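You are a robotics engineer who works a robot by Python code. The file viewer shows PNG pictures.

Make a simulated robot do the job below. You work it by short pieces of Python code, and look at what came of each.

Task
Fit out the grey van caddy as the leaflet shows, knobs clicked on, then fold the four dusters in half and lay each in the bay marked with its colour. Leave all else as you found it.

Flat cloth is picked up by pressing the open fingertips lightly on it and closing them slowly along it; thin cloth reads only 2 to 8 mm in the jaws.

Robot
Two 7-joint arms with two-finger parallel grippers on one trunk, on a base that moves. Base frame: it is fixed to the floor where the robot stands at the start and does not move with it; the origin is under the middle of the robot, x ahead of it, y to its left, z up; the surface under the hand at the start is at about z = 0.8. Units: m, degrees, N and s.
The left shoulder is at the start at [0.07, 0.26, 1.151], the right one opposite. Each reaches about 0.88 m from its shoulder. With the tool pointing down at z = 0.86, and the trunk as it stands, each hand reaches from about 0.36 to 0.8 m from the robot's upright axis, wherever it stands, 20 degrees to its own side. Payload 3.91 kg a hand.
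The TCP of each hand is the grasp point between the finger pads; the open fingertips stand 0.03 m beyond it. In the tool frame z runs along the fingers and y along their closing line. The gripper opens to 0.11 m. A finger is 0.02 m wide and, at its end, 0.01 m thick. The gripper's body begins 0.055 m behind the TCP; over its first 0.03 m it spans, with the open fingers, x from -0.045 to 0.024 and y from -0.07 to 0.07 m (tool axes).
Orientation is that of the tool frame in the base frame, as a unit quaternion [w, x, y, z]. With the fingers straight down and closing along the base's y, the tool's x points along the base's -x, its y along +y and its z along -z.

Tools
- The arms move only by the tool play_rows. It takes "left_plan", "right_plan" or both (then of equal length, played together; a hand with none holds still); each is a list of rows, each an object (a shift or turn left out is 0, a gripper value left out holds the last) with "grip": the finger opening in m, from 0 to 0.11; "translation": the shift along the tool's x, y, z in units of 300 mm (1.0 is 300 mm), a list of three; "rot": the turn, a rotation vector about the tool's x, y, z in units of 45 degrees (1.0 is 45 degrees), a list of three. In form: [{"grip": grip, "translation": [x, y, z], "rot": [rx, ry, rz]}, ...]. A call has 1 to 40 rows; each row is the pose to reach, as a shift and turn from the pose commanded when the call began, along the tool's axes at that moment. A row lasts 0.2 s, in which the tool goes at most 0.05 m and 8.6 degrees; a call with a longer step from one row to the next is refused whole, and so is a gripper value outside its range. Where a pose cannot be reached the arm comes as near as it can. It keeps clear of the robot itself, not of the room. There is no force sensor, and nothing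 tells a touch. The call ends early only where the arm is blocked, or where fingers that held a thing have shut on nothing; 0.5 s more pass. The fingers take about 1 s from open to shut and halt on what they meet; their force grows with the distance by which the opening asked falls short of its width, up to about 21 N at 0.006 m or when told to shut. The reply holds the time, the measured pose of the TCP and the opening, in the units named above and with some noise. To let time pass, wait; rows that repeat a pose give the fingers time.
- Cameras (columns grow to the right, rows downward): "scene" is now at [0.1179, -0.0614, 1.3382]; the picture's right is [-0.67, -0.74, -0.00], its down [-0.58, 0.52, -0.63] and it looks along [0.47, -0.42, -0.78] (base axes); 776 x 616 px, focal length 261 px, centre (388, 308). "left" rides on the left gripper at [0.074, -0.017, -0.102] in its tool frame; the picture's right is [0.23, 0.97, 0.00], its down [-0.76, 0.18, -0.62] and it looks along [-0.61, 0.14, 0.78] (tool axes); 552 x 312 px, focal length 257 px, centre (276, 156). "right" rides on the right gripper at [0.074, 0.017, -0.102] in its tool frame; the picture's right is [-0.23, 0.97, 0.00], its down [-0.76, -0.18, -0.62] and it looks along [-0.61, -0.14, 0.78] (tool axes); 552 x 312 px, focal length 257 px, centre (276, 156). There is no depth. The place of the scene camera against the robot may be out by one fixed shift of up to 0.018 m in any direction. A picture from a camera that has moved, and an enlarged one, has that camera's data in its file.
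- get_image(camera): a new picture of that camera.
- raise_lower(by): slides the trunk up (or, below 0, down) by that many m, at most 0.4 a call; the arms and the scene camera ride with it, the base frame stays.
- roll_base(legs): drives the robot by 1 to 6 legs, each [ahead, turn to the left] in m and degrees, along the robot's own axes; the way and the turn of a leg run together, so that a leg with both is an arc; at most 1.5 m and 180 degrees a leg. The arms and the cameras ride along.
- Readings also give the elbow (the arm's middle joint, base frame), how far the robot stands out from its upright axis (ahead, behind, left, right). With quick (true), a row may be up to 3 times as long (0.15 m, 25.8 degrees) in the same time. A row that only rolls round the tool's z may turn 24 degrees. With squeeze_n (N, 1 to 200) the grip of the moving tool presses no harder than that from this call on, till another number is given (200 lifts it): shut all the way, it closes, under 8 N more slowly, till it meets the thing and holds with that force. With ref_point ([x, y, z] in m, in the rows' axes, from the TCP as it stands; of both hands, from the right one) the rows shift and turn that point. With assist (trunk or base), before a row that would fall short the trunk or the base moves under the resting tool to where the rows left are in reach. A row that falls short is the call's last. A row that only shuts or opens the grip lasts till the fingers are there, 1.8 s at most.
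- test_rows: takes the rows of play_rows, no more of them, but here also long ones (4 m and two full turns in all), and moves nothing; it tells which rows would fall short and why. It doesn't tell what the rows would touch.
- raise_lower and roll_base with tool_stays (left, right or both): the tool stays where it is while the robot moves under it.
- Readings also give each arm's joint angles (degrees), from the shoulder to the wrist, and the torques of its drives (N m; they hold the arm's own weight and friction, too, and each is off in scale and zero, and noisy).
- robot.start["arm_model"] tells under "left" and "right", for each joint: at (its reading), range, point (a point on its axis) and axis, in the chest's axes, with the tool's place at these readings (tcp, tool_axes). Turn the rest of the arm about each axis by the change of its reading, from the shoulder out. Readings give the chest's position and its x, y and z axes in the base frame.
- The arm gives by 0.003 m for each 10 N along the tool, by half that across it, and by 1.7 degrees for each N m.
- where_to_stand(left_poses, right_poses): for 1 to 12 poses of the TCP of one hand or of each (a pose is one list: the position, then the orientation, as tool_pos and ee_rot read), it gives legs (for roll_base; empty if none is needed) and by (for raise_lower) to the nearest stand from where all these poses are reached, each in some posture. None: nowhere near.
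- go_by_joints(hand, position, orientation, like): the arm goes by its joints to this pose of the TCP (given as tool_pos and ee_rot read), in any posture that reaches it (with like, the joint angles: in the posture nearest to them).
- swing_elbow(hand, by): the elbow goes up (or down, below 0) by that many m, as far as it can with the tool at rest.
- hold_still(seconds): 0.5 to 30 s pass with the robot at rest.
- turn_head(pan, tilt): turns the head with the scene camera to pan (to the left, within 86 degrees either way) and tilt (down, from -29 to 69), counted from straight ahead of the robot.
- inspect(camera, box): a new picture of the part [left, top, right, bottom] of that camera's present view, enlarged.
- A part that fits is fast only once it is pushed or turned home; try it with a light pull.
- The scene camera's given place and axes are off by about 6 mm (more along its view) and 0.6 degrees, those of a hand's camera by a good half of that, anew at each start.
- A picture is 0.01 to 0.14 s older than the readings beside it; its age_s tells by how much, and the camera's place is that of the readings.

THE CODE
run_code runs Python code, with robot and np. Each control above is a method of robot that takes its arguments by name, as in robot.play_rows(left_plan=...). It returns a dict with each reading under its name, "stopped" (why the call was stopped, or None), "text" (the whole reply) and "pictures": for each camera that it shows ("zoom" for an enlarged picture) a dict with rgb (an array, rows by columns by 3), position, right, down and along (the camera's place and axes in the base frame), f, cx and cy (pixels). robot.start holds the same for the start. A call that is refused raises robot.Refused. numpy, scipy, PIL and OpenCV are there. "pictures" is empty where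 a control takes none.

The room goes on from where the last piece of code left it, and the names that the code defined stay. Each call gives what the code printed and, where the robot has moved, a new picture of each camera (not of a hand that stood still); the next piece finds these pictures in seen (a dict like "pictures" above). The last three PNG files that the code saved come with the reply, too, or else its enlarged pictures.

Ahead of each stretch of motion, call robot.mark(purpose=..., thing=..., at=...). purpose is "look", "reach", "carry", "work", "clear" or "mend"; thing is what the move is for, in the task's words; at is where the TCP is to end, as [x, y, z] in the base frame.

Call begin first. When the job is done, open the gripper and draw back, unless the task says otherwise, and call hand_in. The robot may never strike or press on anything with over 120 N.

Request:
begin()

```text
The code runs in /workdir/runs/start0.
clock: 0.0
left_tool_pos: [0.316, -0.0099, 1.0847]
left_ee_rot: [-0.001, 0.001, 1.0, 0.001]
left_grip_width: 0.1099
left_joint angles: [127.8, 0.1, -85.7, 121.7, -71.1, 33.7, -141.3]
left_joint torques: [10.7, 5.31, 7.76, -4.23, -0.07, 0.21, 0.05]
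left_elbow: [0.368, 0.23, 1.385]
right_tool_pos: [0.4152, -0.4454, 1.06]
right_ee_rot: [0.001, 0.0, 1.0, -0.001]
right_grip_width: 0.1099
right_joint angles: [-20.8, 132.5, 20.6, 117.9, -64.1, 30.9, 140.9]
right_joint torques: [12.51, 12.36, 6.3, -1.86, -0.13, 0.0, -0.16]
right_elbow: [0.191, -0.532, 1.388]
trunk travel left (down, up): [-0.661, 0.279]
robot x, y, heading: [0.001, -0.0027, -0.1]
stands out: [0.47, 0.28, 0.32, 0.62]
chest position: [0.0002, -0.0002, 1.1514]
chest axes: [[1.0, 0.0, -0.0001], [0.0, 1.0, 0.0002], [0.0001, -0.0002, 1.0]]
head pan, tilt: [-42.1, 50.9]
at 0 s; pictures: scene, right, left
```

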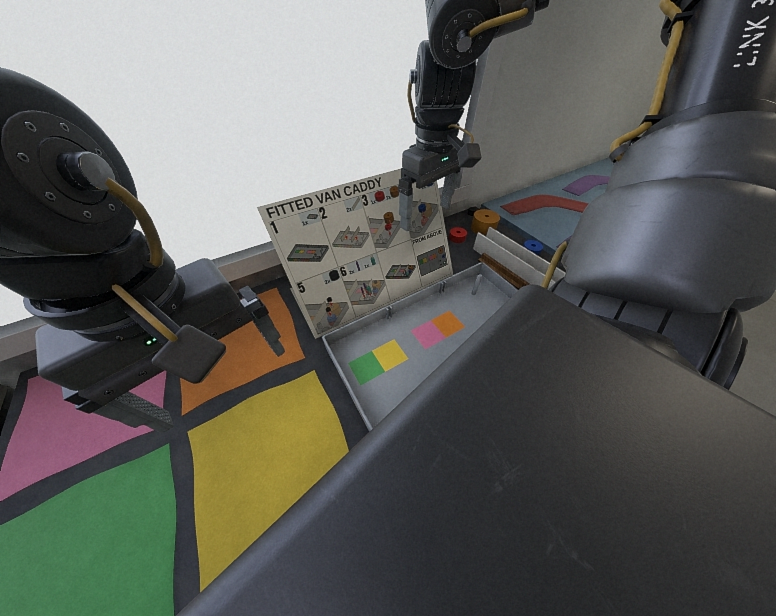

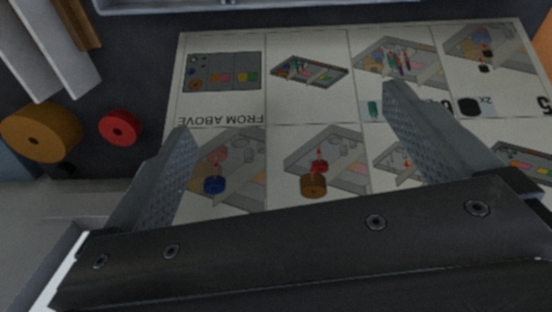

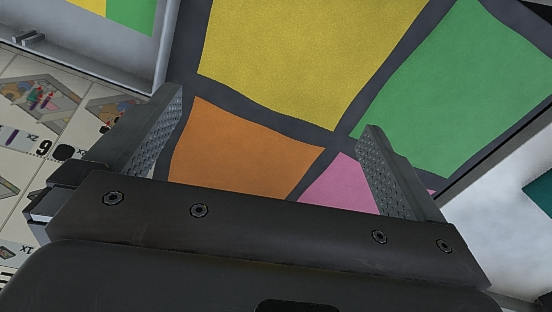

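```python
from PIL import Image
import json
print(robot.start.keys())
print(robot.start["arm_model"])
r=robot.inspect(camera="scene", box=[250,160,460,345])
p=r['pictures']['zoom']; print(p['rgb'].shape, {k:v for k,v in p.items() if k!='rgb'})
Image.fromarray(p['rgb']).save('a.png')
```

```text
dict_keys(['stopped', 'text', 'clock', 'left_tool_pos', 'left_ee_rot', 'left_grip_width', 'left_joint angles', 'left_joint torques', 'left_elbow', 'right_tool_pos', 'right_ee_rot', 'right_grip_width', 'right_joint angles', 'right_joint torques', 'right_elbow', 'trunk travel left (down, up)', 'robot x, y, heading', 'stands out', 'chest position', 'chest axes', 'head pan, tilt', 'pictures', 'arm_model'])
{'left': {'at': [127.76, 0.15, -85.7, 121.74, -71.08, 33.69, -141.26], 'range': [[-66.0, 170.0], [-23.0, 147.0], [-147.0, 147.0], [2.0, 144.0], [-84.0, 84.0], [-115.0, 115.0], [-172.0, 172.0]], 'point': [[0.0698, 0.188, 0.0], [0.0698, 0.2604, 0.0], [0.1596, 0.2607, 0.0695], [0.3676, 0.2305, 0.2336], [0.2826, 0.0172, 0.1881], [0.316, -0.0097, 0.1235], [0.3159, -0.0096, 0.0685]], 'axis': [[0.0, -1.0, 0.0002], [-0.6124, 0.0002, 0.7906], [-0.7906, -0.0027, -0.6124], [0.6108, -0.0752, -0.7882], [-0.6492, 0.5223, -0.5529], [0.6268, 0.7791, 0.0001], [0.0016, -0.0014, 1.0]], 'slides': [False, False, False, False, False, False, False], 'tcp': [0.3157, -0.0094, -0.0665], 'tool_axes': [[-1.0, 0.0013, 0.0016], [0.0013, 1.0, 0.0014], [-0.0016, 0.0014, -1.0]]}, 'right': {'at': [-20.83, 132.5, 20.64, 117.91, -64.07, 30.94, 140.92], 'range': [[-66.0, 170.0], [-23.0, 147.0], [-147.0, 147.0], [2.0, 144.0], [-84.0, 84.0], [-115.0, 115.0], [-172.0, 172.0]], 'point': [[0.0698, -0.1875, 0.0001], [0.0698, -0.2599, 0.0001], [0.0971, -0.3436, 0.0718], [0.1907, -0.5314, 0.2364], [0.3836, -0.4193, 0.1654], [0.4146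, -0.4446, 0.099], [0.4147, -0.4447, 0.044]], 'axis': [[0.0, -1.0, 0.0002], [-0.9347, 0.0001, 0.3554], [0.2401, -0.7371, 0.6317], [-0.0842, 0.6325, 0.77], [0.6648, -0.54, 0.5162], [0.6307, 0.776, -0.0006], [0.0015, -0.0019, -1.0]], 'slides': [False, False, False, False, False, False, False], 'tcp': [0.4149, -0.4449, -0.091], 'tool_axes': [[-1.0, 0.0005, -0.0015], [0.0005, 1.0, -0.0019], [0.0015, -0.0019, -1.0]]}}
(616, 776, 3) {'position': array([ 0.1179, -0.0614,  1.3382]), 'right': array([-6.701e-01, -7.423e-01, -1.000e-04]), 'down': array([-0.5761,  0.5201, -0.6305]), 'along': array([ 0.4681, -0.4224, -0.7762]), 'f': 867.6, 'cx': 497.9, 'cy': 492.8, 'age_s': 0.091}
at 0 s; pictures: a.png
```

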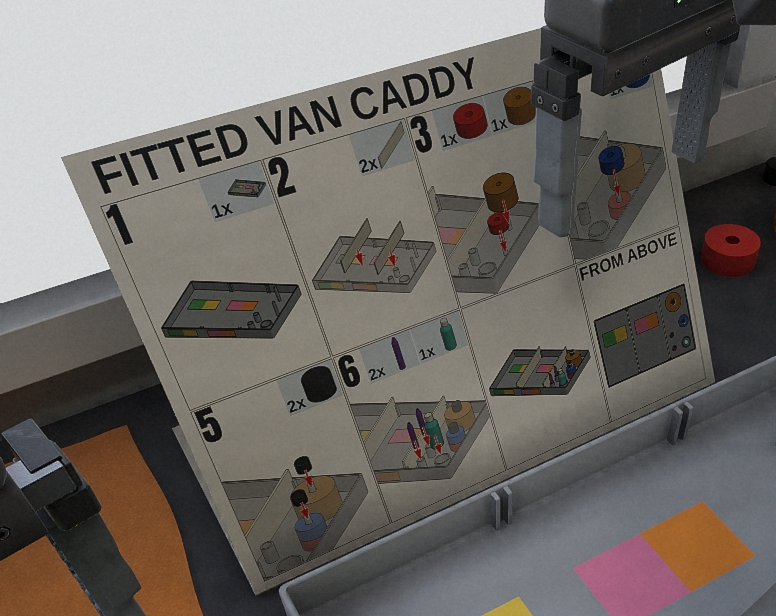

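```python
def zoom(cam, box, name=None):
    r=robot.inspect(camera=cam, box=[int(b) for b in box])
    p=r['pictures']['zoom']
    if name: Image.fromarray(p['rgb']).save(name)
    return p
zoom("scene",[270,195,390,290],'a.png')
zoom("scene",[350,170,460,260],'b.png')
zoom("scene",[295,250,400,340],'c.png')
```

```text
at 0 s; pictures: a.png, b.png, c.png
```

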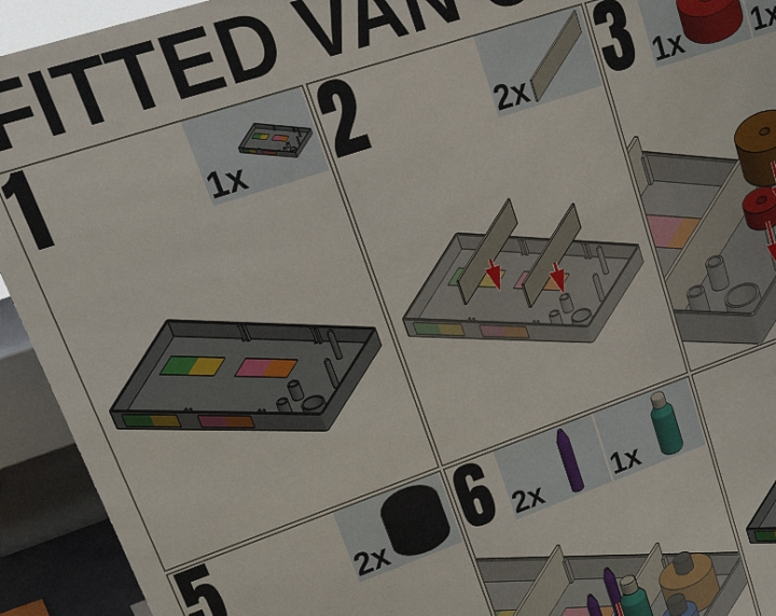

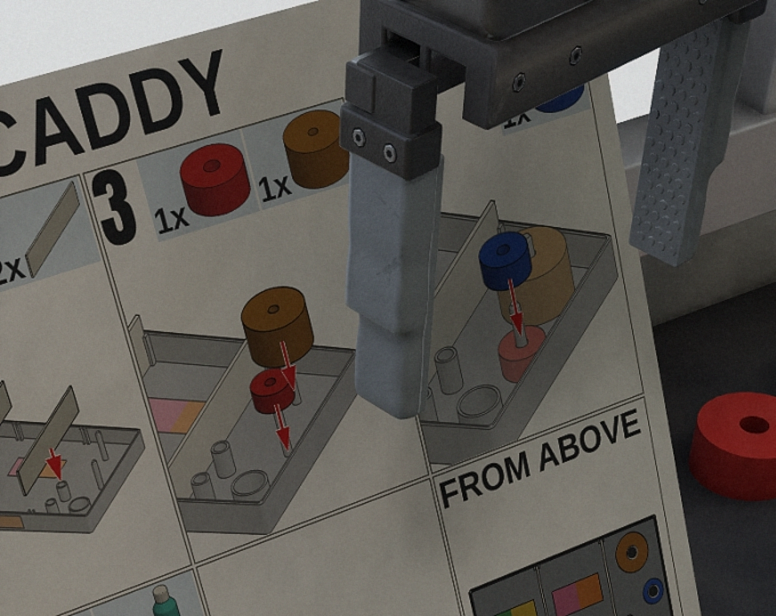

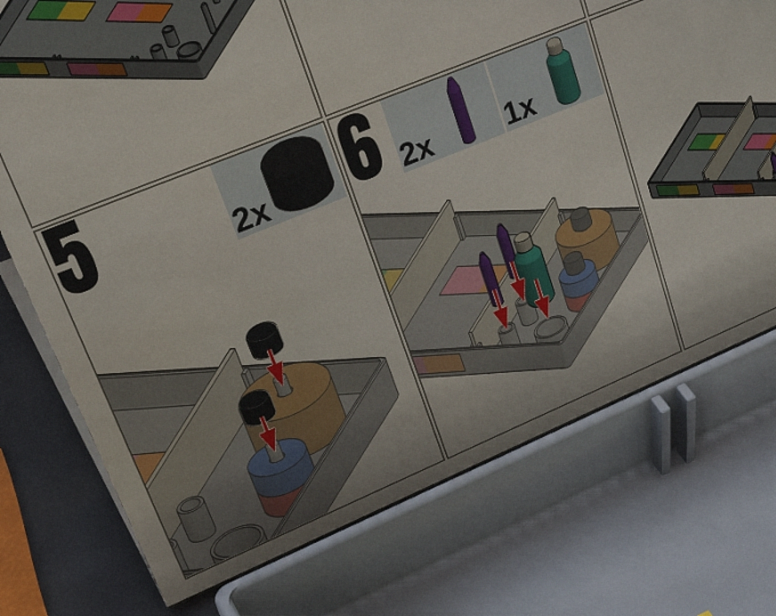

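```python
zoom("scene",[375,215,460,295],'a.png')
zoom("right",[170,20,360,130],'b.png')
zoom("right",[170,110,400,230],'c.png')
```

```text
at 0 s; pictures: a.png, b.png, c.png
```

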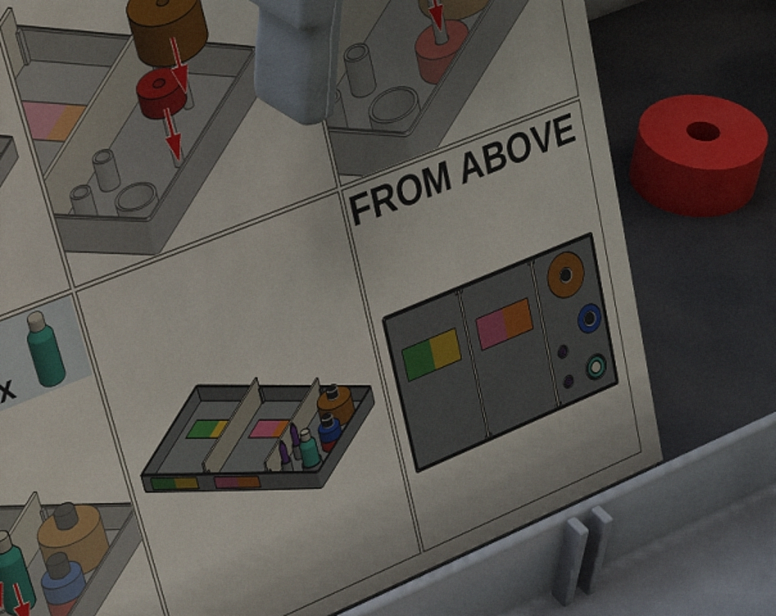

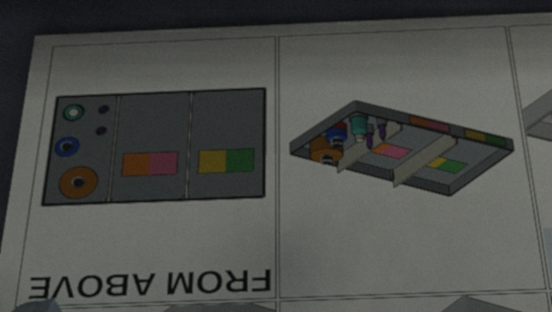

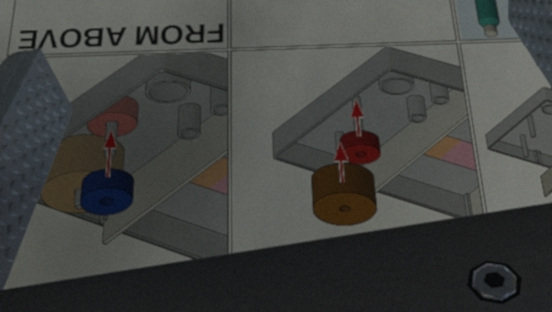

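```python
zoom("scene",[430,150,630,310],'a.png')
zoom("scene",[310,250,530,430],'b.png')
zoom("right",[0,0,200,200],'c.png')
```

```text
at 0 s; pictures: a.png, b.png, c.png
```

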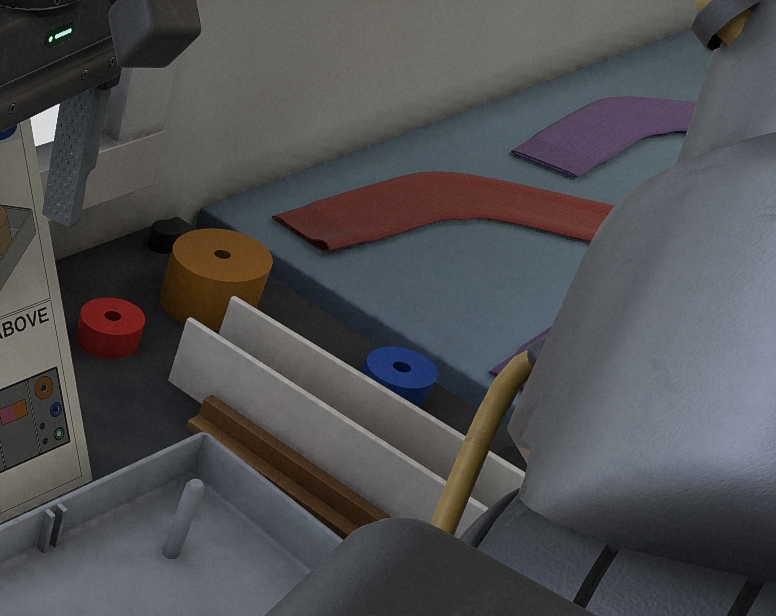

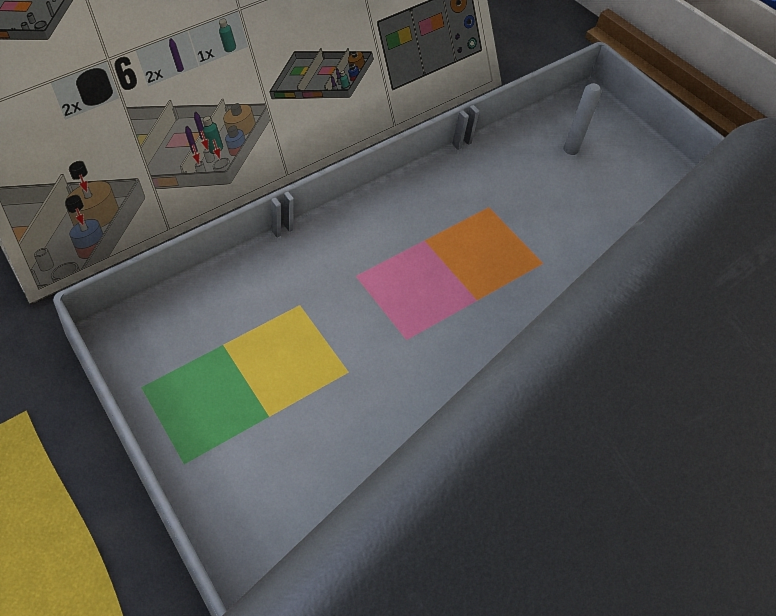

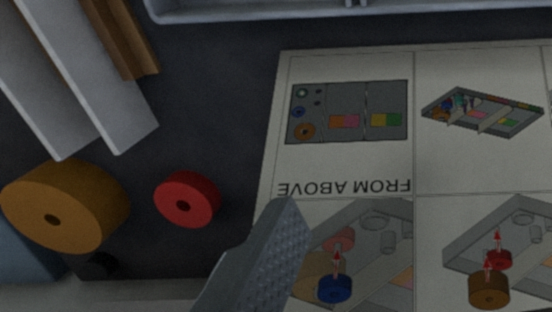

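```python
from scipy.spatial.transform import Rotation as Rot
import cv2
np.set_printoptions(precision=4, suppress=True, linewidth=150)
def ray(p,u,v):
    d=np.array(p['along'])+np.array(p['right'])*(u-p['cx'])/p['f']+np.array(p['down'])*(v-p['cy'])/p['f']
    return np.array(p['position']), d/np.linalg.norm(d)
def onz(p,u,v,z):
    o,d=ray(p,u,v); return o+d*(z-o[2])/d[2]
def proj(p,X):
    X=np.asarray(X,float)-np.array(p['position'])
    z=X@np.array(p['along'])
    return np.stack([p['cx']+p['f']*(X@np.array(p['right']))/z, p['cy']+p['f']*(X@np.array(p['down']))/z],-1)
def tri(obs):
    A=np.zeros((3,3));b=np.zeros(3)
    for p,u,v in obs:
        o,d=ray(p,u,v); M=np.eye(3)-np.outer(d,d); A+=M; b+=M@o
    X=np.linalg.solve(A,b)
    return X,[np.round(proj(p,X)-[u,v],1) for p,u,v in obs]
S0=robot.start['pictures']['scene']; R0=robot.start['pictures']['right']; L0=robot.start['pictures']['left']
for n,(u,v) in dict(cadTL=(326,337),cadTR=(481,263),cadL=(370,428),green=(349,362),orange=(463,327),red=(458,234),brown=(486,218),blue=(533,246),
   yel1=(313,371),yel2=(188,432),or1=(277,289),or2=(304,357),or3=(183,413),gr=(170,445),pink=(166,372),pk2=(0,497),leafL=(316,338),leafR=(453,274)).items():
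    print(n,onz(S0,u,v,0.8))
print(tri([(S0,458.6,231.5),(R0,118,131)]))
print(tri([(S0,487.3,215.5),(R0,33,142)]))
print(tri([(S0,313,371),(L0,197,73)]))
print(tri([(S0,188,432),(L0,333,131)]))
print(tri([(S0,304,357),(L0,196,96)]))
print(robot.start['text'])
```

```text
cadTL [ 0.4762 -0.1809  0.8   ]
cadTR [ 0.3828 -0.6881  0.8   ]
cadL [ 0.2436 -0.1278  0.8   ]
green [ 0.3844 -0.1822  0.8   ]
orange [ 0.2706 -0.4529  0.8   ]
red [ 0.525  -0.7549  0.8   ]
brown [ 0.5179 -0.9106  0.8   ]
blue [ 0.3175 -0.8857  0.8   ]
yel1 [ 0.4203 -0.1095  0.8   ]
yel2 [0.4721 0.136  0.8   ]
or1 [ 0.7043 -0.1676  0.8   ]
or2 [ 0.4642 -0.1127  0.8   ]
or3 [0.5166 0.1325 0.8   ]
gr [0.4706 0.1679 0.8   ]
pink [0.6367 0.1338 0.8   ]
pk2 [0.5752 0.4012 0.8   ]
leafL [ 0.4901 -0.1612  0.8   ]
leafR [ 0.4096 -0.5852  0.8   ]
(array([ 0.4799, -0.6809,  0.8671]), [array([0.5, 0. ]), array([1.1, 0.6])])
(array([ 0.4588, -0.7856,  0.8873]), [array([-0.5,  0.2]), array([-1.6, -0.1])])
(array([ 0.3958, -0.1039,  0.8384]), [array([-0.2,  1.6]), array([-1.8,  1.5])])
(array([0.4309, 0.1107, 0.8586]), [array([ 2.9, -0.4]), array([1.9, 1.8])])
(array([ 0.4323, -0.1051,  0.8407]), [array([-0.1,  2.9]), array([-3. ,  2.8])])
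clock: 0.0
left_tool_pos: [0.316, -0.0099, 1.0847]
left_ee_rot: [-0.001, 0.001, 1.0, 0.001]
left_grip_width: 0.1099
left_joint angles: [127.8, 0.1, -85.7, 121.7, -71.1, 33.7, -141.3]
left_joint torques: [10.7, 5.31, 7.76, -4.23, -0.07, 0.21, 0.05]
left_elbow: [0.368, 0.23, 1.385]
right_tool_pos: [0.4152, -0.4454, 1.06]
right_ee_rot: [0.001, 0.0, 1.0, -0.001]
right_grip_width: 0.1099
right_joint angles: [-20.8, 132.5, 20.6, 117.9, -64.1, 30.9, 140.9]
right_joint torques: [12.51, 12.36, 6.3, -1.86, -0.13, 0.0, -0.16]
right_elbow: [0.191, -0.532, 1.388]
trunk travel left (down, up): [-0.661, 0.279]
robot x, y, heading: [0.001, -0.0027, -0.1]
stands out: [0.47, 0.28, 0.32, 0.62]
chest position: [0.0002, -0.0002, 1.1514]
chest axes: [[1.0, 0.0, -0.0001], [0.0, 1.0, 0.0002], [0.0001, -0.0002, 1.0]]
head pan, tilt: [-42.1, 50.9]
at 0 s; pictures: none, as the robot has not moved
```

```python
robot.mark(purpose="look", thing="dusters and the table's edge", at=[0.316,-0.01,1.085])
r=robot.turn_head(pan=15, tilt=62)
print(r['text'])
```

```text
clock: 1.7
left_tool_pos: [0.316, -0.0099, 1.0847]
left_ee_rot: [-0.001, 0.001, 1.0, 0.001]
left_grip_width: 0.1099
left_joint angles: [127.8, 0.1, -85.7, 121.7, -71.1, 33.7, -141.3]
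left_joint torques: [10.76, 5.27, 7.68, -4.26, -0.08, 0.22, 0.06]
left_elbow: [0.368, 0.23, 1.385]
right_tool_pos: [0.4152, -0.4454, 1.0599]
right_ee_rot: [0.001, 0.0, 1.0, -0.001]
right_grip_width: 0.1099
right_joint angles: [-20.8, 132.5, 20.6, 117.9, -64.1, 30.9, 140.9]
right_joint torques: [12.46, 12.35, 5.93, -2.11, -0.08, 0.02, -0.15]
right_elbow: [0.191, -0.532, 1.388]
trunk travel left (down, up): [-0.661, 0.279]
robot x, y, heading: [0.001, -0.0027, -0.1]
stands out: [0.47, 0.28, 0.32, 0.62]
chest position: [0.0002, -0.0002, 1.1514]
chest axes: [[1.0, 0.0, -0.0001], [0.0, 1.0, 0.0002], [0.0001, -0.0002, 1.0]]
head pan, tilt: [15.1, 61.9]
at 2 s; pictures: scene
```

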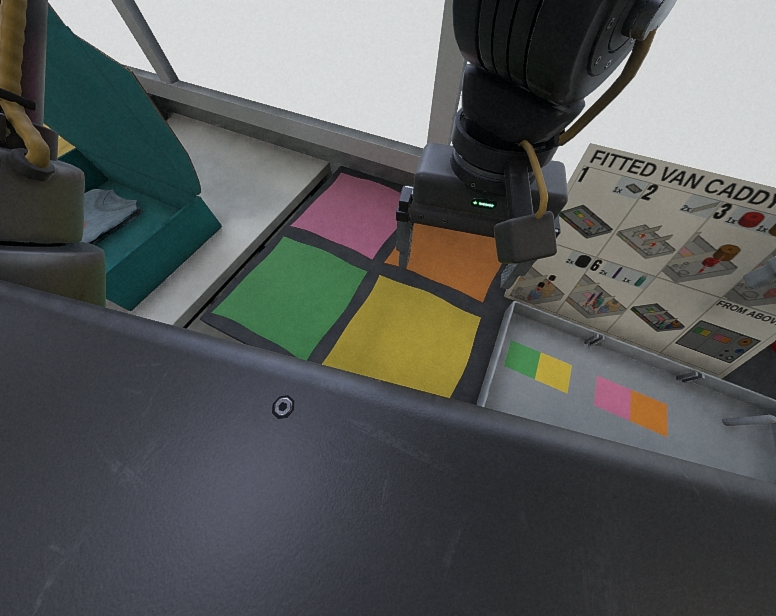

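```python
S1=seen['scene']
print({k:v for k,v in S1.items() if k!='rgb'})
zoom("scene",[150,150,400,380],'a.png')
zoom("scene",[560,280,776,490],'b.png')
for n,(u,v) in dict(g1=(284,237),g2=(367,272),g3=(306,359),g4=(211,313),y1=(380,276),y2=(480,318),y3=(450,397),y4=(323,364),p1=(339,172),p2=(291,224),p3=(374,259),cad=(513,302),cad2=(478,405),tb=(196,318),tb2=(337,167)).items():
    print(n,onz(S1,u,v,0.84))
print(tri([(S0,313,371),(S1,480,318),(L0,197,73)]))
print(tri([(S0,188,432),(S1,380,276),(L0,333,131)]))
```

```text
{'position': array([0.1232, 0.0194, 1.3221]), 'right': array([ 0.26  , -0.9656, -0.0002]), 'down': array([-0.8522, -0.2294, -0.4702]), 'along': array([ 0.454 ,  0.1225, -0.8826]), 'f': 260.6, 'cx': 388.0, 'cy': 308.0, 'age_s': 0.088}
g1 [0.4954 0.3839 0.84  ]
g2 [0.448  0.1562 0.84  ]
g3 [0.2248 0.2081 0.84  ]
g4 [0.2644 0.4379 0.84  ]
y1 [0.445  0.1248 0.84  ]
y2 [ 0.3978 -0.1022  0.84  ]
y3 [ 0.2271 -0.0664  0.84  ]
y4 [0.2242 0.1733 0.84  ]
p1 [0.7662 0.34   0.84  ]
p2 [0.54  0.386 0.84 ]
p3 [0.4876 0.1514 0.84  ]
cad [ 0.454 -0.166  0.84 ]
cad2 [ 0.2265 -0.1157  0.84  ]
tb [0.2462 0.4611 0.84  ]
tb2 [0.7865 0.3537 0.84  ]
(array([ 0.3963, -0.1032,  0.8394]), [array([-0.7,  1.5]), array([0.3, 0.9]), array([-1.5,  2.2])])
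(array([0.4582, 0.128 , 0.8163]), [array([1.7, 0.6]), array([0.5, 1.1]), array([1.2, 3.1])])
at 2 s; pictures: a.png, b.png
```

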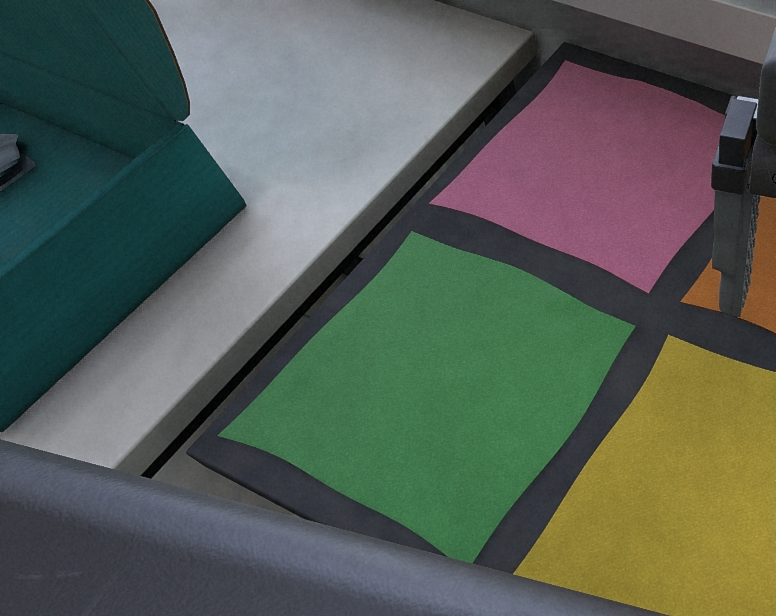

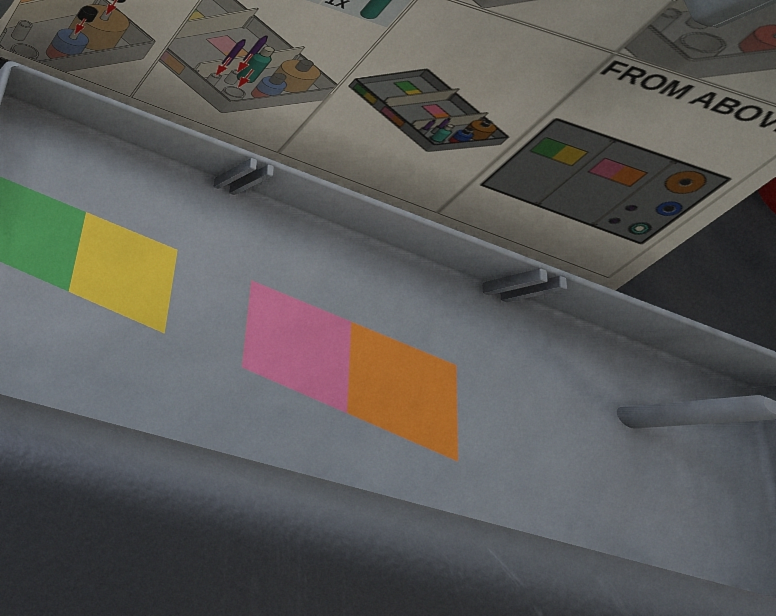

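```python
robot.mark(purpose="look", thing="the floor beside and behind the robot", at=[0.415,-0.445,1.06])
r=robot.turn_head(pan=-86, tilt=35)
```

```text
at 4 s; pictures: scene
```

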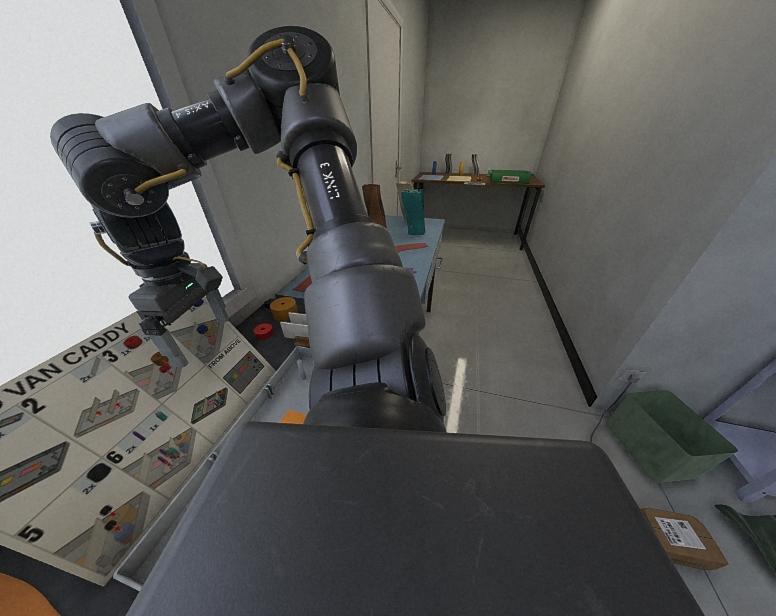

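```python
S2=seen['scene']
for n,(u,v) in dict(wall1=(592,404),wall2=(522,245),bin1=(607,428),bin2=(660,483),parcel=(645,512),parcel2=(680,565),bag=(740,540),leg=(428,311)).items():
    print(n,onz(S2,u,v,0.0))
r=robot.turn_head(pan=86, tilt=35)
```

```text
wall1 [-1.091 -1.138  0.   ]
wall2 [-1.5494 -3.6987  0.    ]
bin1 [-1.0879 -0.9866  0.    ]
bin2 [-1.1691 -0.7224  0.    ]
parcel [-1.0178 -0.5999  0.    ]
parcel2 [-1.0291 -0.4349  0.    ]
bag [-1.331  -0.5297  0.    ]
leg [-0.1633 -2.025   0.    ]
at 7 s; pictures: scene
```

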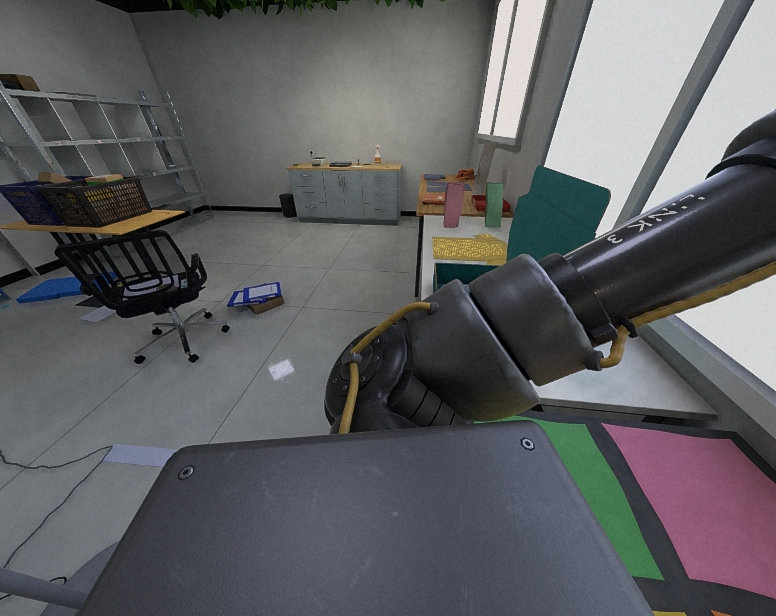

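```python
S3=seen['scene']
print({k:v for k,v in S3.items() if k!='rgb'})
for n,(u,v) in dict(base1=(118,541),base2=(60,580),base3=(40,615),paper=(175,452),paper2=(110,447),chair=(190,358),cable=(5,565)).items():
    print(n,onz(S3,u,v,0.0))
zoom("scene",[0,420,240,616],'a.png')
```

```text
{'position': array([0.0577, 0.107 , 1.3658]), 'right': array([ 0.9976, -0.0697, -0.0002]), 'down': array([-0.0402, -0.5732, -0.8184]), 'along': array([ 0.057 ,  0.8165, -0.5746]), 'f': 260.6, 'cx': 388.0, 'cy': 308.0, 'age_s': 0.067}
base1 [-1.0011  0.5004  0.    ]
base2 [-1.1284  0.3995  0.    ]
base3 [-1.1164  0.315   0.    ]
paper [-0.9808  0.8476  0.    ]
paper2 [-1.3321  0.8975  0.    ]
chair [-1.2655  1.5251  0.    ]
cable [-1.3747  0.4567  0.    ]
at 7 s; pictures: a.png
```

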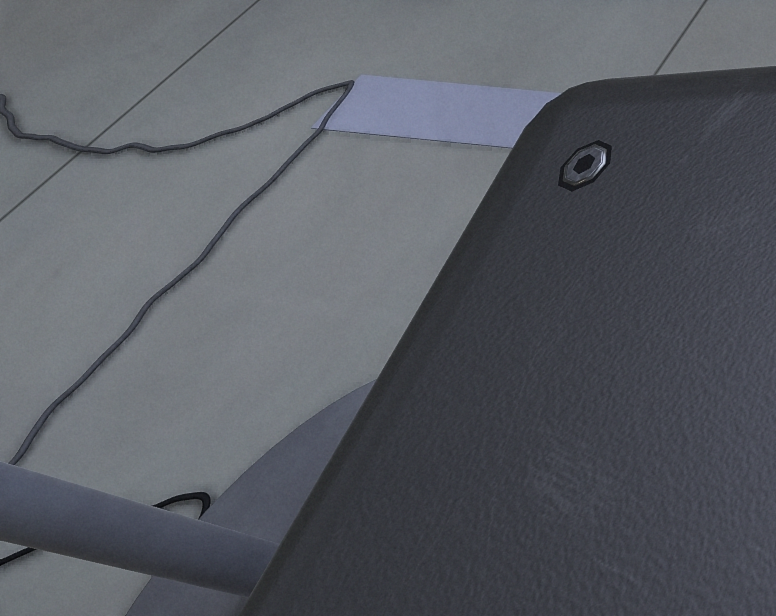

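```python
k=240/776*1.0
Z=zoom("scene",[0,420,240,616])
pts=np.array([onz(Z,u,v,0.02)[:2] for u,v in [(375,380),(290,432),(210,505),(130,610)]])
A=np.c_[2*pts,np.ones(4)]; s=np.linalg.lstsq(A,(pts**2).sum(1),rcond=None)[0]
print(pts,s[:2],np.sqrt(s[2]+s[0]**2+s[1]**2), onz(Z,130,530,0.0))
print('leaf top L',tri([(S0,257,207),(S1,591,144)]))
print('leaf bot L',tri([(S0,316,338),(S1,503,296),(R0,520,18)]))
print('leaf bot R',tri([(S0,453,274),(S1,726,375),(R0,180,31)]))
print('cad',tri([(S0,326,337),(S1,513,302),(L0,160,96)]))
def drive(legs,p=(0,0,0)):
    x,y,h=p; out=[]
    for d,t in legs:
        for i in range(20):
            h+=t/40; x+=d/20*np.cos(np.radians(h)); y+=d/20*np.sin(np.radians(h)); h+=t/40; out.append((x,y,h))
    return np.array(out)
TH=np.radians(-12); Aa=np.array([np.cos(TH),np.sin(TH),0]); Ll=np.array([-np.sin(TH),np.cos(TH),0])
legs=[[-0.10,0],[-0.13,78],[-0.29,0],[0,-90]]
tr=drive(legs)
for x,y,h in tr[9::10]:
    c,s_=np.cos(np.radians(h)),np.sin(np.radians(h)); H=np.array([x+c*.415+s_*.445,y+s_*.415-c*.445,0])
    print(np.round([x,y,h,np.array([x,y,0])@Aa,np.array([x,y,0])@Ll,H@Aa,H@Ll],3))
```

```text
[[-0.9806  0.4945]
 [-1.0461  0.4507]
 [-1.0849  0.3916]
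 [-1.0967  0.3137]] [-0.9159  0.325 ] 0.1812710550895533 [-1.1745  0.3808  0.    ]
leaf top L (array([ 0.6281, -0.1859,  1.074 ]), [array([0.1, 0.2]), array([ 0. , -0.2])])
leaf bot L (array([ 0.475 , -0.1554,  0.8175]), [array([-0.3,  1.4]), array([1.3, 2. ]), array([1.5, 5.2])])
leaf bot R (array([ 0.3904, -0.5497,  0.8407]), [array([ 0.1, -1.2]), array([0.6, 3.6]), array([4.2, 3.4])])
cad (array([ 0.4641, -0.172 ,  0.8137]), [array([-1.4,  2.2]), array([-2.1,  2.6]), array([-6.4,  4.5])])
[-0.05   0.     0.    -0.049 -0.01   0.45  -0.359]
[-0.1    0.     0.    -0.098 -0.021  0.401 -0.37 ]
[-0.16  -0.021 39.    -0.152 -0.054  0.455 -0.012]
[-0.193 -0.076 78.    -0.173 -0.114  0.272  0.301]
[-0.224 -0.217 78.    -0.173 -0.259  0.272  0.156]
[-0.254 -0.359 78.    -0.173 -0.404  0.272  0.011]
[-0.254 -0.359 33.    -0.173 -0.404  0.435 -0.425]
[ -0.254  -0.359 -12.     -0.173  -0.404   0.242  -0.849]
at 7 s; pictures: 021_zoom.png
```

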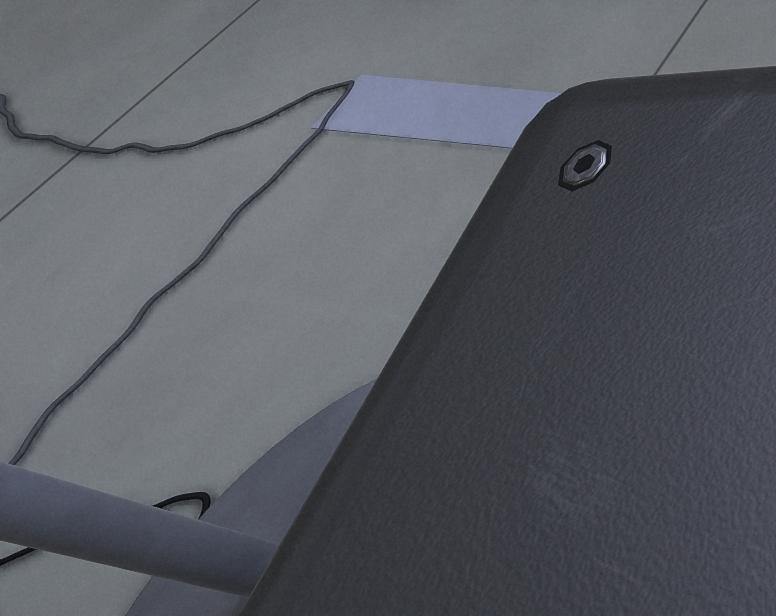

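```python
robot.mark(purpose="reach", thing="the caddy and its parts", at=[0.06,-0.88,1.06])
r=robot.roll_base(legs=[[-0.10,0],[-0.13,78],[-0.29,0],[0,-90]])
print(r['text'])
r=robot.turn_head(pan=-15, tilt=48)
```

```text
clock: 16.8
left_tool_pos: [0.0576, -0.4238, 1.0846]
left_ee_rot: [-0.001, 0.088, 0.996, 0.001]
left_grip_width: 0.1099
left_joint angles: [127.7, 0.2, -85.7, 121.8, -71.1, 33.7, -141.2]
left_joint torques: [10.54, 5.74, 7.94, -4.22, 0.0, 0.22, 0.04]
left_elbow: [0.15, -0.197, 1.385]
right_tool_pos: [0.0793, -0.8701, 1.0598]
right_ee_rot: [0.001, 0.087, 0.996, -0.001]
right_grip_width: 0.1099
right_joint angles: [-20.8, 132.5, 20.6, 118.0, -64.0, 30.9, 141.0]
right_joint torques: [11.78, 12.34, 5.94, -1.98, -0.15, 0.04, -0.16]
right_elbow: [-0.157, -0.917, 1.387]
trunk travel left (down, up): [-0.661, 0.279]
robot x, y, heading: [-0.2503, -0.3618, -10.2]
stands out: [0.47, 0.28, 0.32, 0.62]
chest position: [-0.2517, -0.3596, 1.1514]
chest axes: [[0.9847, -0.1741, -0.0002], [0.1741, 0.9847, -0.0002], [0.0003, 0.0001, 1.0]]
head pan, tilt: [86.0, 35.1]
at 19 s; pictures: scene, right, left
```

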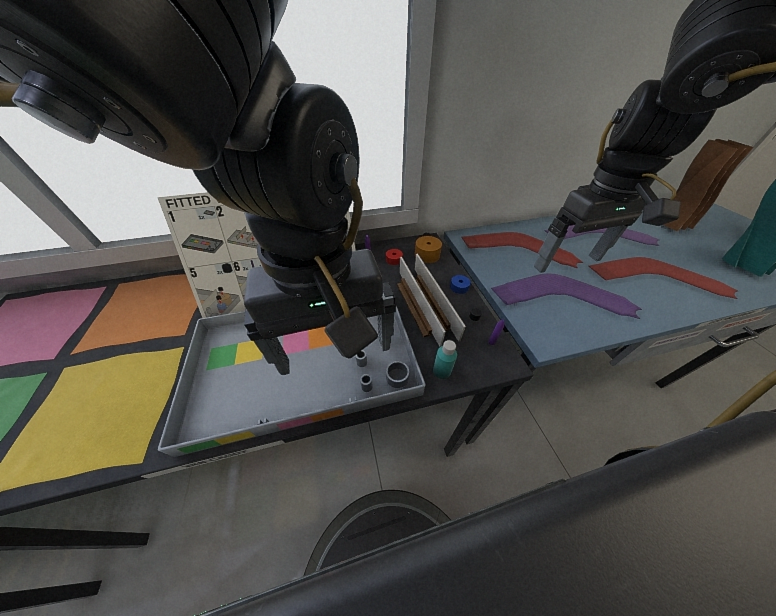

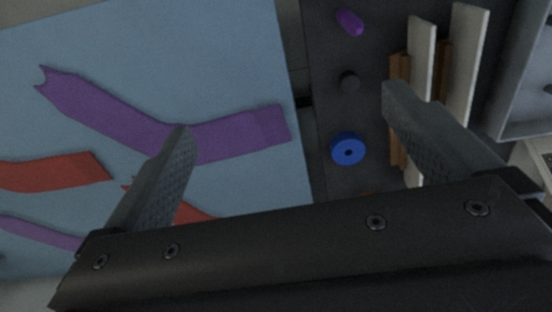

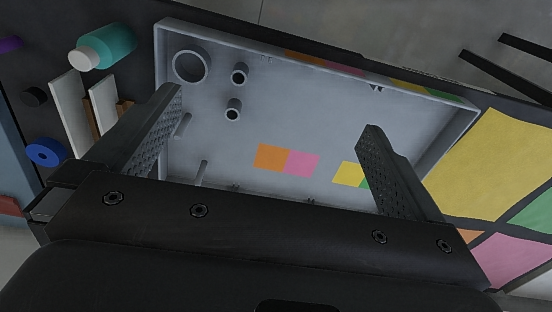

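```python
S4=seen['scene'];R4=seen['right'];L4=seen['left']
for p in (S4,R4,L4): print({k:v for k,v in p.items() if k!='rgb'})
Za=zoom("scene",[355,220,525,355],'a.png')
Zb=zoom("scene",[340,300,510,435],'b.png')
Zc=zoom("left",[0,0,276,200],'c.png')
print(Zc['rgb'].shape)
```

```text
{'position': array([-0.1168, -0.4087,  1.3428]), 'right': array([-0.4232, -0.906 , -0.0002]), 'down': array([-0.6741,  0.315 , -0.6681]), 'along': array([ 0.6054, -0.2826, -0.7441]), 'f': 260.6, 'cx': 388.0, 'cy': 308.0, 'age_s': 0.079}
{'position': array([ 0.0094, -0.8402,  1.161 ]), 'right': array([ 0.3926,  0.9197, -0.0026]), 'down': array([ 0.7194, -0.3053,  0.6239]), 'along': array([ 0.573 , -0.2468, -0.7815]), 'f': 257.1, 'cx': 276.0, 'cy': 156.0, 'age_s': 0.085}
{'position': array([-0.0187, -0.4266,  1.1865]), 'right': array([-0.0541,  0.9985,  0.0011]), 'down': array([0.7824, 0.0417, 0.6213]), 'along': array([ 0.6203,  0.0345, -0.7836]), 'f': 257.1, 'cx': 276.0, 'cy': 156.0, 'age_s': 0.096}
(312, 552, 3)
at 19 s; pictures: a.png, b.png, c.png
```

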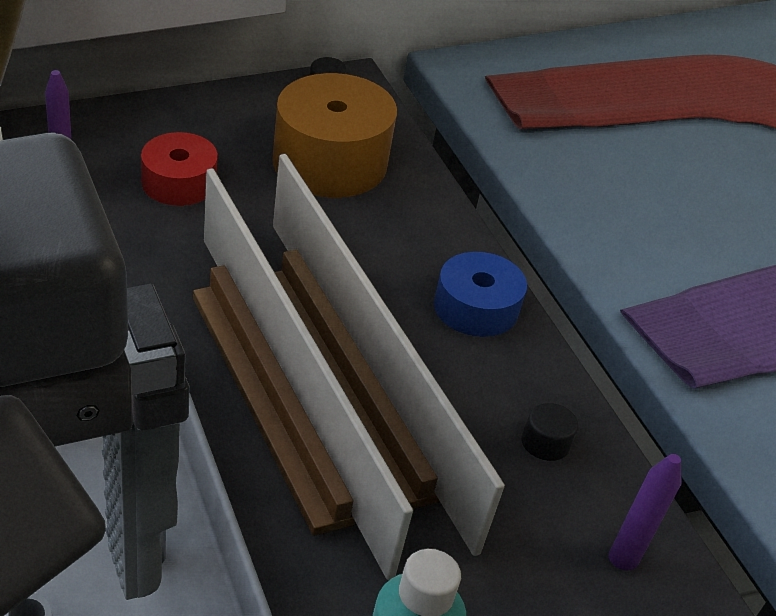

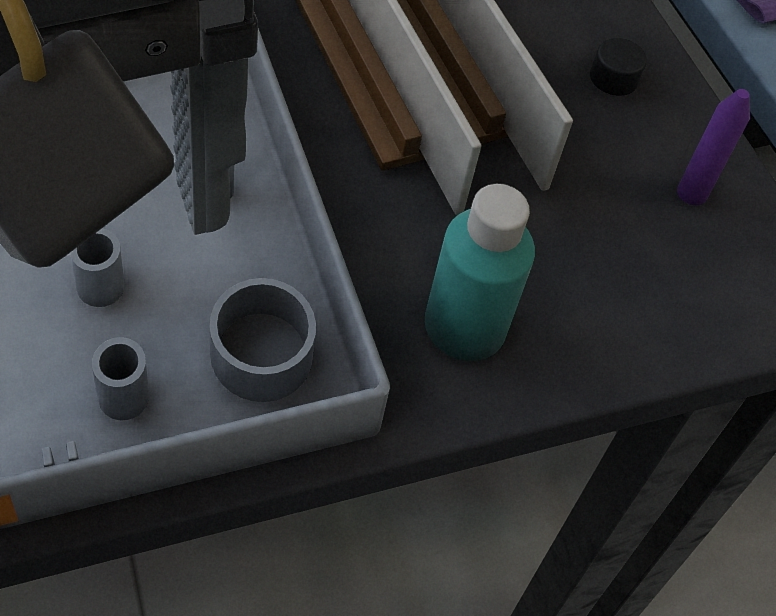

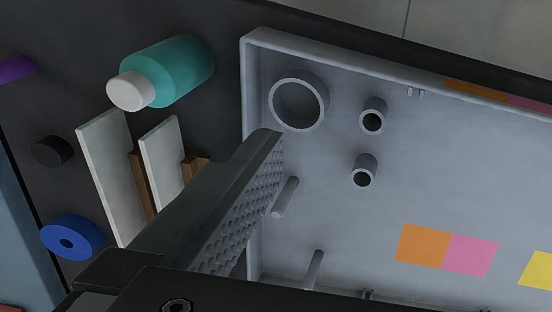

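```python
import time, os
SZ={'scene':(776,616),'left':(552,312),'right':(552,312)}
def mosaic(cam,s=4,tiles=None):
    W,H=SZ[cam]; big=np.zeros((H*s,W*s,3),np.uint8); tw,th=W/s,H/s; P=None; acc=[]
    for j in range(s):
        for i in range(s):
            if tiles is not None and not tiles(i,j): continue
            r=robot.inspect(camera=cam,box=[i*tw,j*th,(i+1)*tw,(j+1)*th]); p=r['pictures']['zoom']
            big[j*H:(j+1)*H,i*W:(i+1)*W]=p['rgb']
            acc.append((p['f'],p['cx']+i*W,p['cy']+j*H)); P=p
    acc=np.array(acc)
    out={k:np.array(P[k]) for k in ('position','right','down','along')}
    out.update(rgb=big,f=acc[:,0].mean(),cx=acc[:,1].mean(),cy=acc[:,2].mean(),cam=cam,spread=acc.std(0))
    for k in ('left_tool_pos','left_ee_rot','right_tool_pos','right_ee_rot'): out[k]=r.get(k)
    return out
t=time.time()
ML4=mosaic('left',4,lambda i,j:j<3); print(time.time()-t, {k:v for k,v in ML4.items() if k!='rgb'})
MR4=mosaic('right',4,lambda i,j:j<3 and i>1)
MS4=mosaic('scene',4,lambda i,j:0<j<3 and i<3); print(time.time()-t,{k:v for k,v in MS4.items() if k!='rgb'})
from PIL import ImageDraw
def view(p,box,name,scale=None,marks=None,gamma=1.0,grid=True):
    x0,y0,x1,y1=[int(b) for b in box]
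    im=p['rgb'][max(y0,0):y1,max(x0,0):x1]; x0=max(x0,0); y0=max(y0,0)
    if gamma!=1: im=(255*(im/255.)**gamma).astype(np.uint8)
    if scale is None: scale=min(1000/im.shape[1],800/im.shape[0])
    I=Image.fromarray(im).resize((int(im.shape[1]*scale),int(im.shape[0]*scale)),Image.BICUBIC); d=ImageDraw.Draw(I)
    if grid:
        st=[s for s in (10,20,50,100,200) if s*scale>=60][0]
        for x in range((x0//st+1)*st,x1,st): d.line([((x-x0)*scale,0),((x-x0)*scale,8)],fill=(255,255,0)); d.text(((x-x0)*scale+2,8),str(x),fill=(255,255,0))
        for y in range((y0//st+1)*st,y1,st): d.line([(0,(y-y0)*scale),(8,(y-y0)*scale)],fill=(255,255,0)); d.text((10,(y-y0)*scale-5),str(y),fill=(255,255,0))
    if marks is not None:
        for m in marks:
            m=np.asarray(m,float)
            q=(m-[x0,y0])*scale
            if m.ndim==1:
                d.line([(q[0]-5,q[1]),(q[0]+5,q[1])],fill=(255,0,0)); d.line([(q[0],q[1]-5),(q[0],q[1]+5)],fill=(255,0,0))
            else: d.line([tuple(a) for a in q],fill=(0,255,0))
    I.save(name); return scale
view(ML4,[0,0,1000,800],'a.png',1,gamma=.7)
view(ML4,[1000,100,2000,900],'b.png',1,gamma=.7)
view(MR4,[1208,0,2208,800],'c.png',1,gamma=.7)
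```

```text
2.8068463802337646 {'position': array([-0.0187, -0.4266,  1.1865]), 'right': array([-0.0541,  0.9985,  0.0011]), 'down': array([0.7824, 0.0417, 0.6213]), 'along': array([ 0.6203,  0.0345, -0.7836]), 'f': np.float64(1028.5), 'cx': np.float64(1104.0), 'cy': np.float64(624.0), 'cam': 'left', 'spread': array([0., 0., 0.]), 'left_tool_pos': None, 'left_ee_rot': None, 'right_tool_pos': None, 'right_ee_rot': None}
6.995053768157959 {'position': array([-0.1168, -0.4087,  1.3428]), 'right': array([-0.4232, -0.906 , -0.0002]), 'down': array([-0.6741,  0.315 , -0.6681]), 'along': array([ 0.6054, -0.2826, -0.7441]), 'f': np.float64(1042.2), 'cx': np.float64(1552.0), 'cy': np.float64(1232.0), 'cam': 'scene', 'spread': array([0., 0., 0.]), 'left_tool_pos': None, 'left_ee_rot': None, 'right_tool_pos': None, 'right_ee_rot': None}
at 19 s; pictures: a.png, b.png, c.png
```

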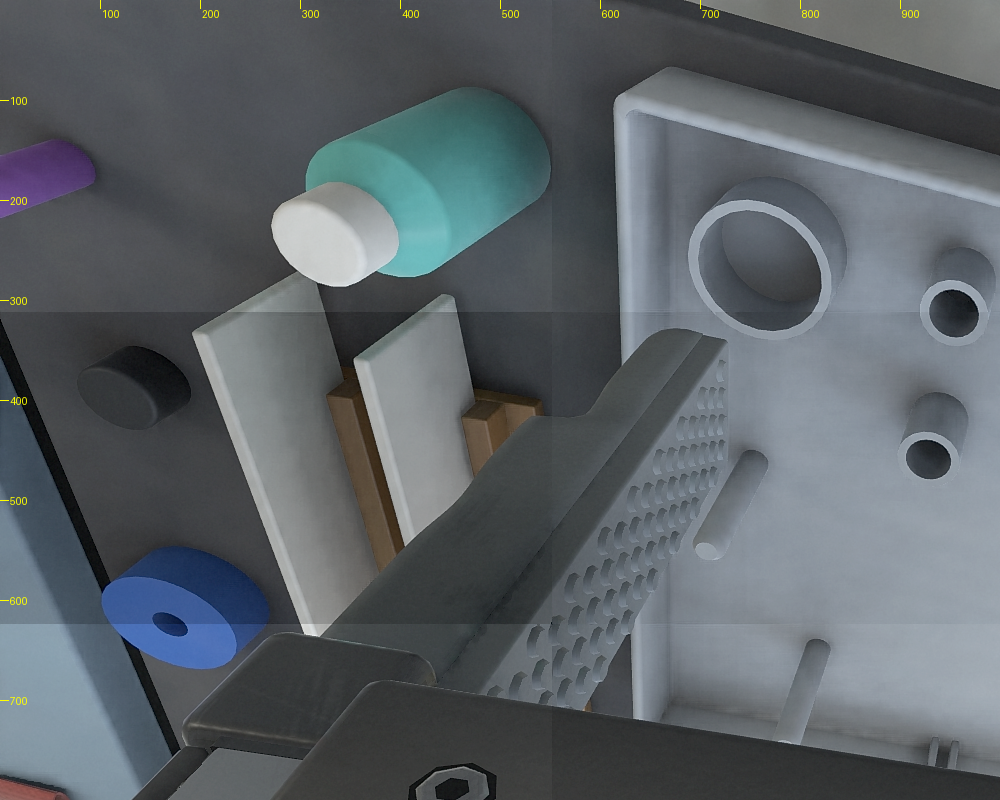

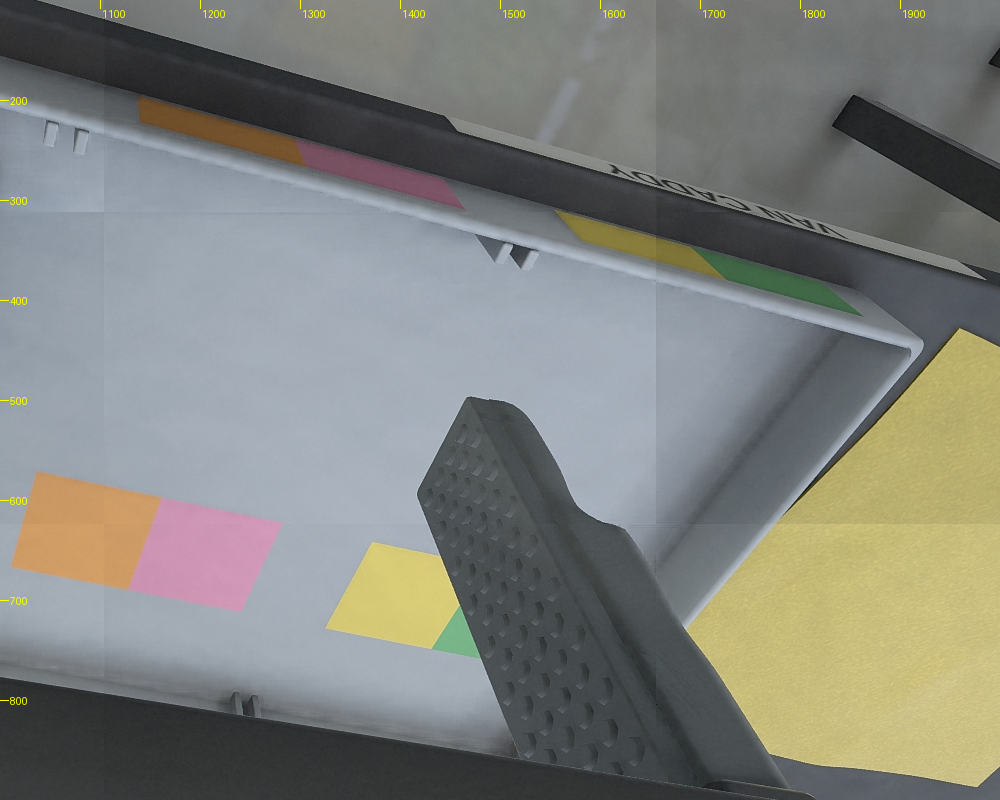

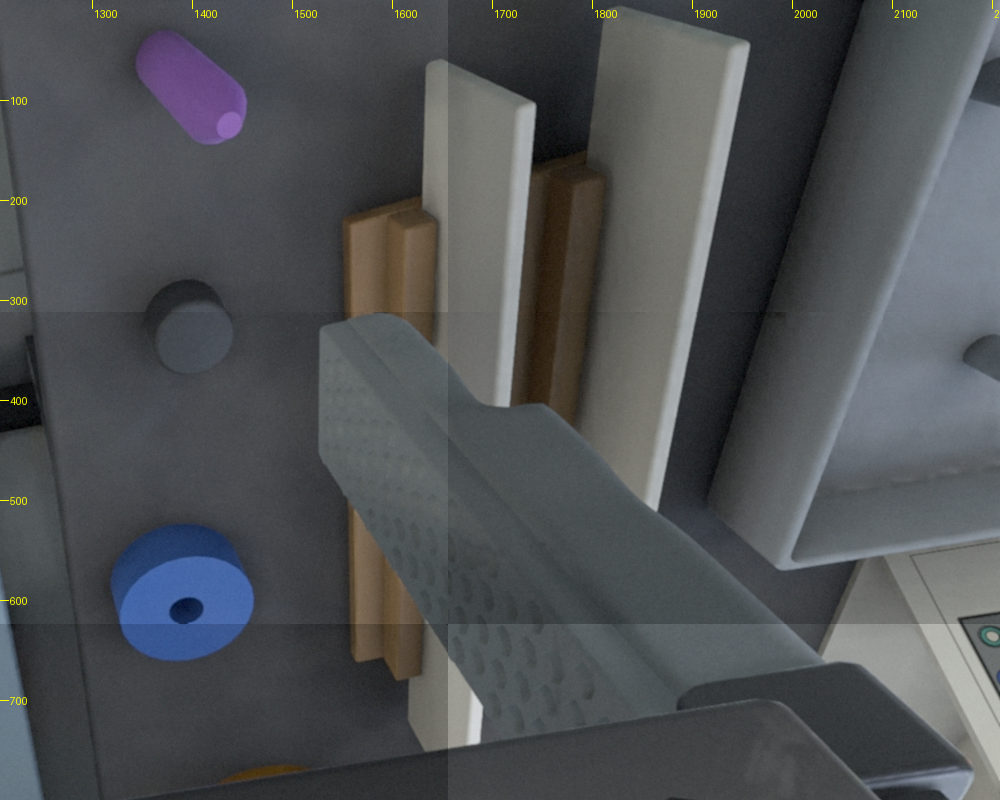

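```python
view(MS4,[1400,900,2100,1450],'a.png',1.5,gamma=.7)
view(MS4,[1300,1300,1900,1700],'b.png',1.7,gamma=.7)
view(MS4,[776,1200,1400,1848],'c.png',1.3,gamma=.7)
```

```text
at 19 s; pictures: a.png, b.png, c.png
```

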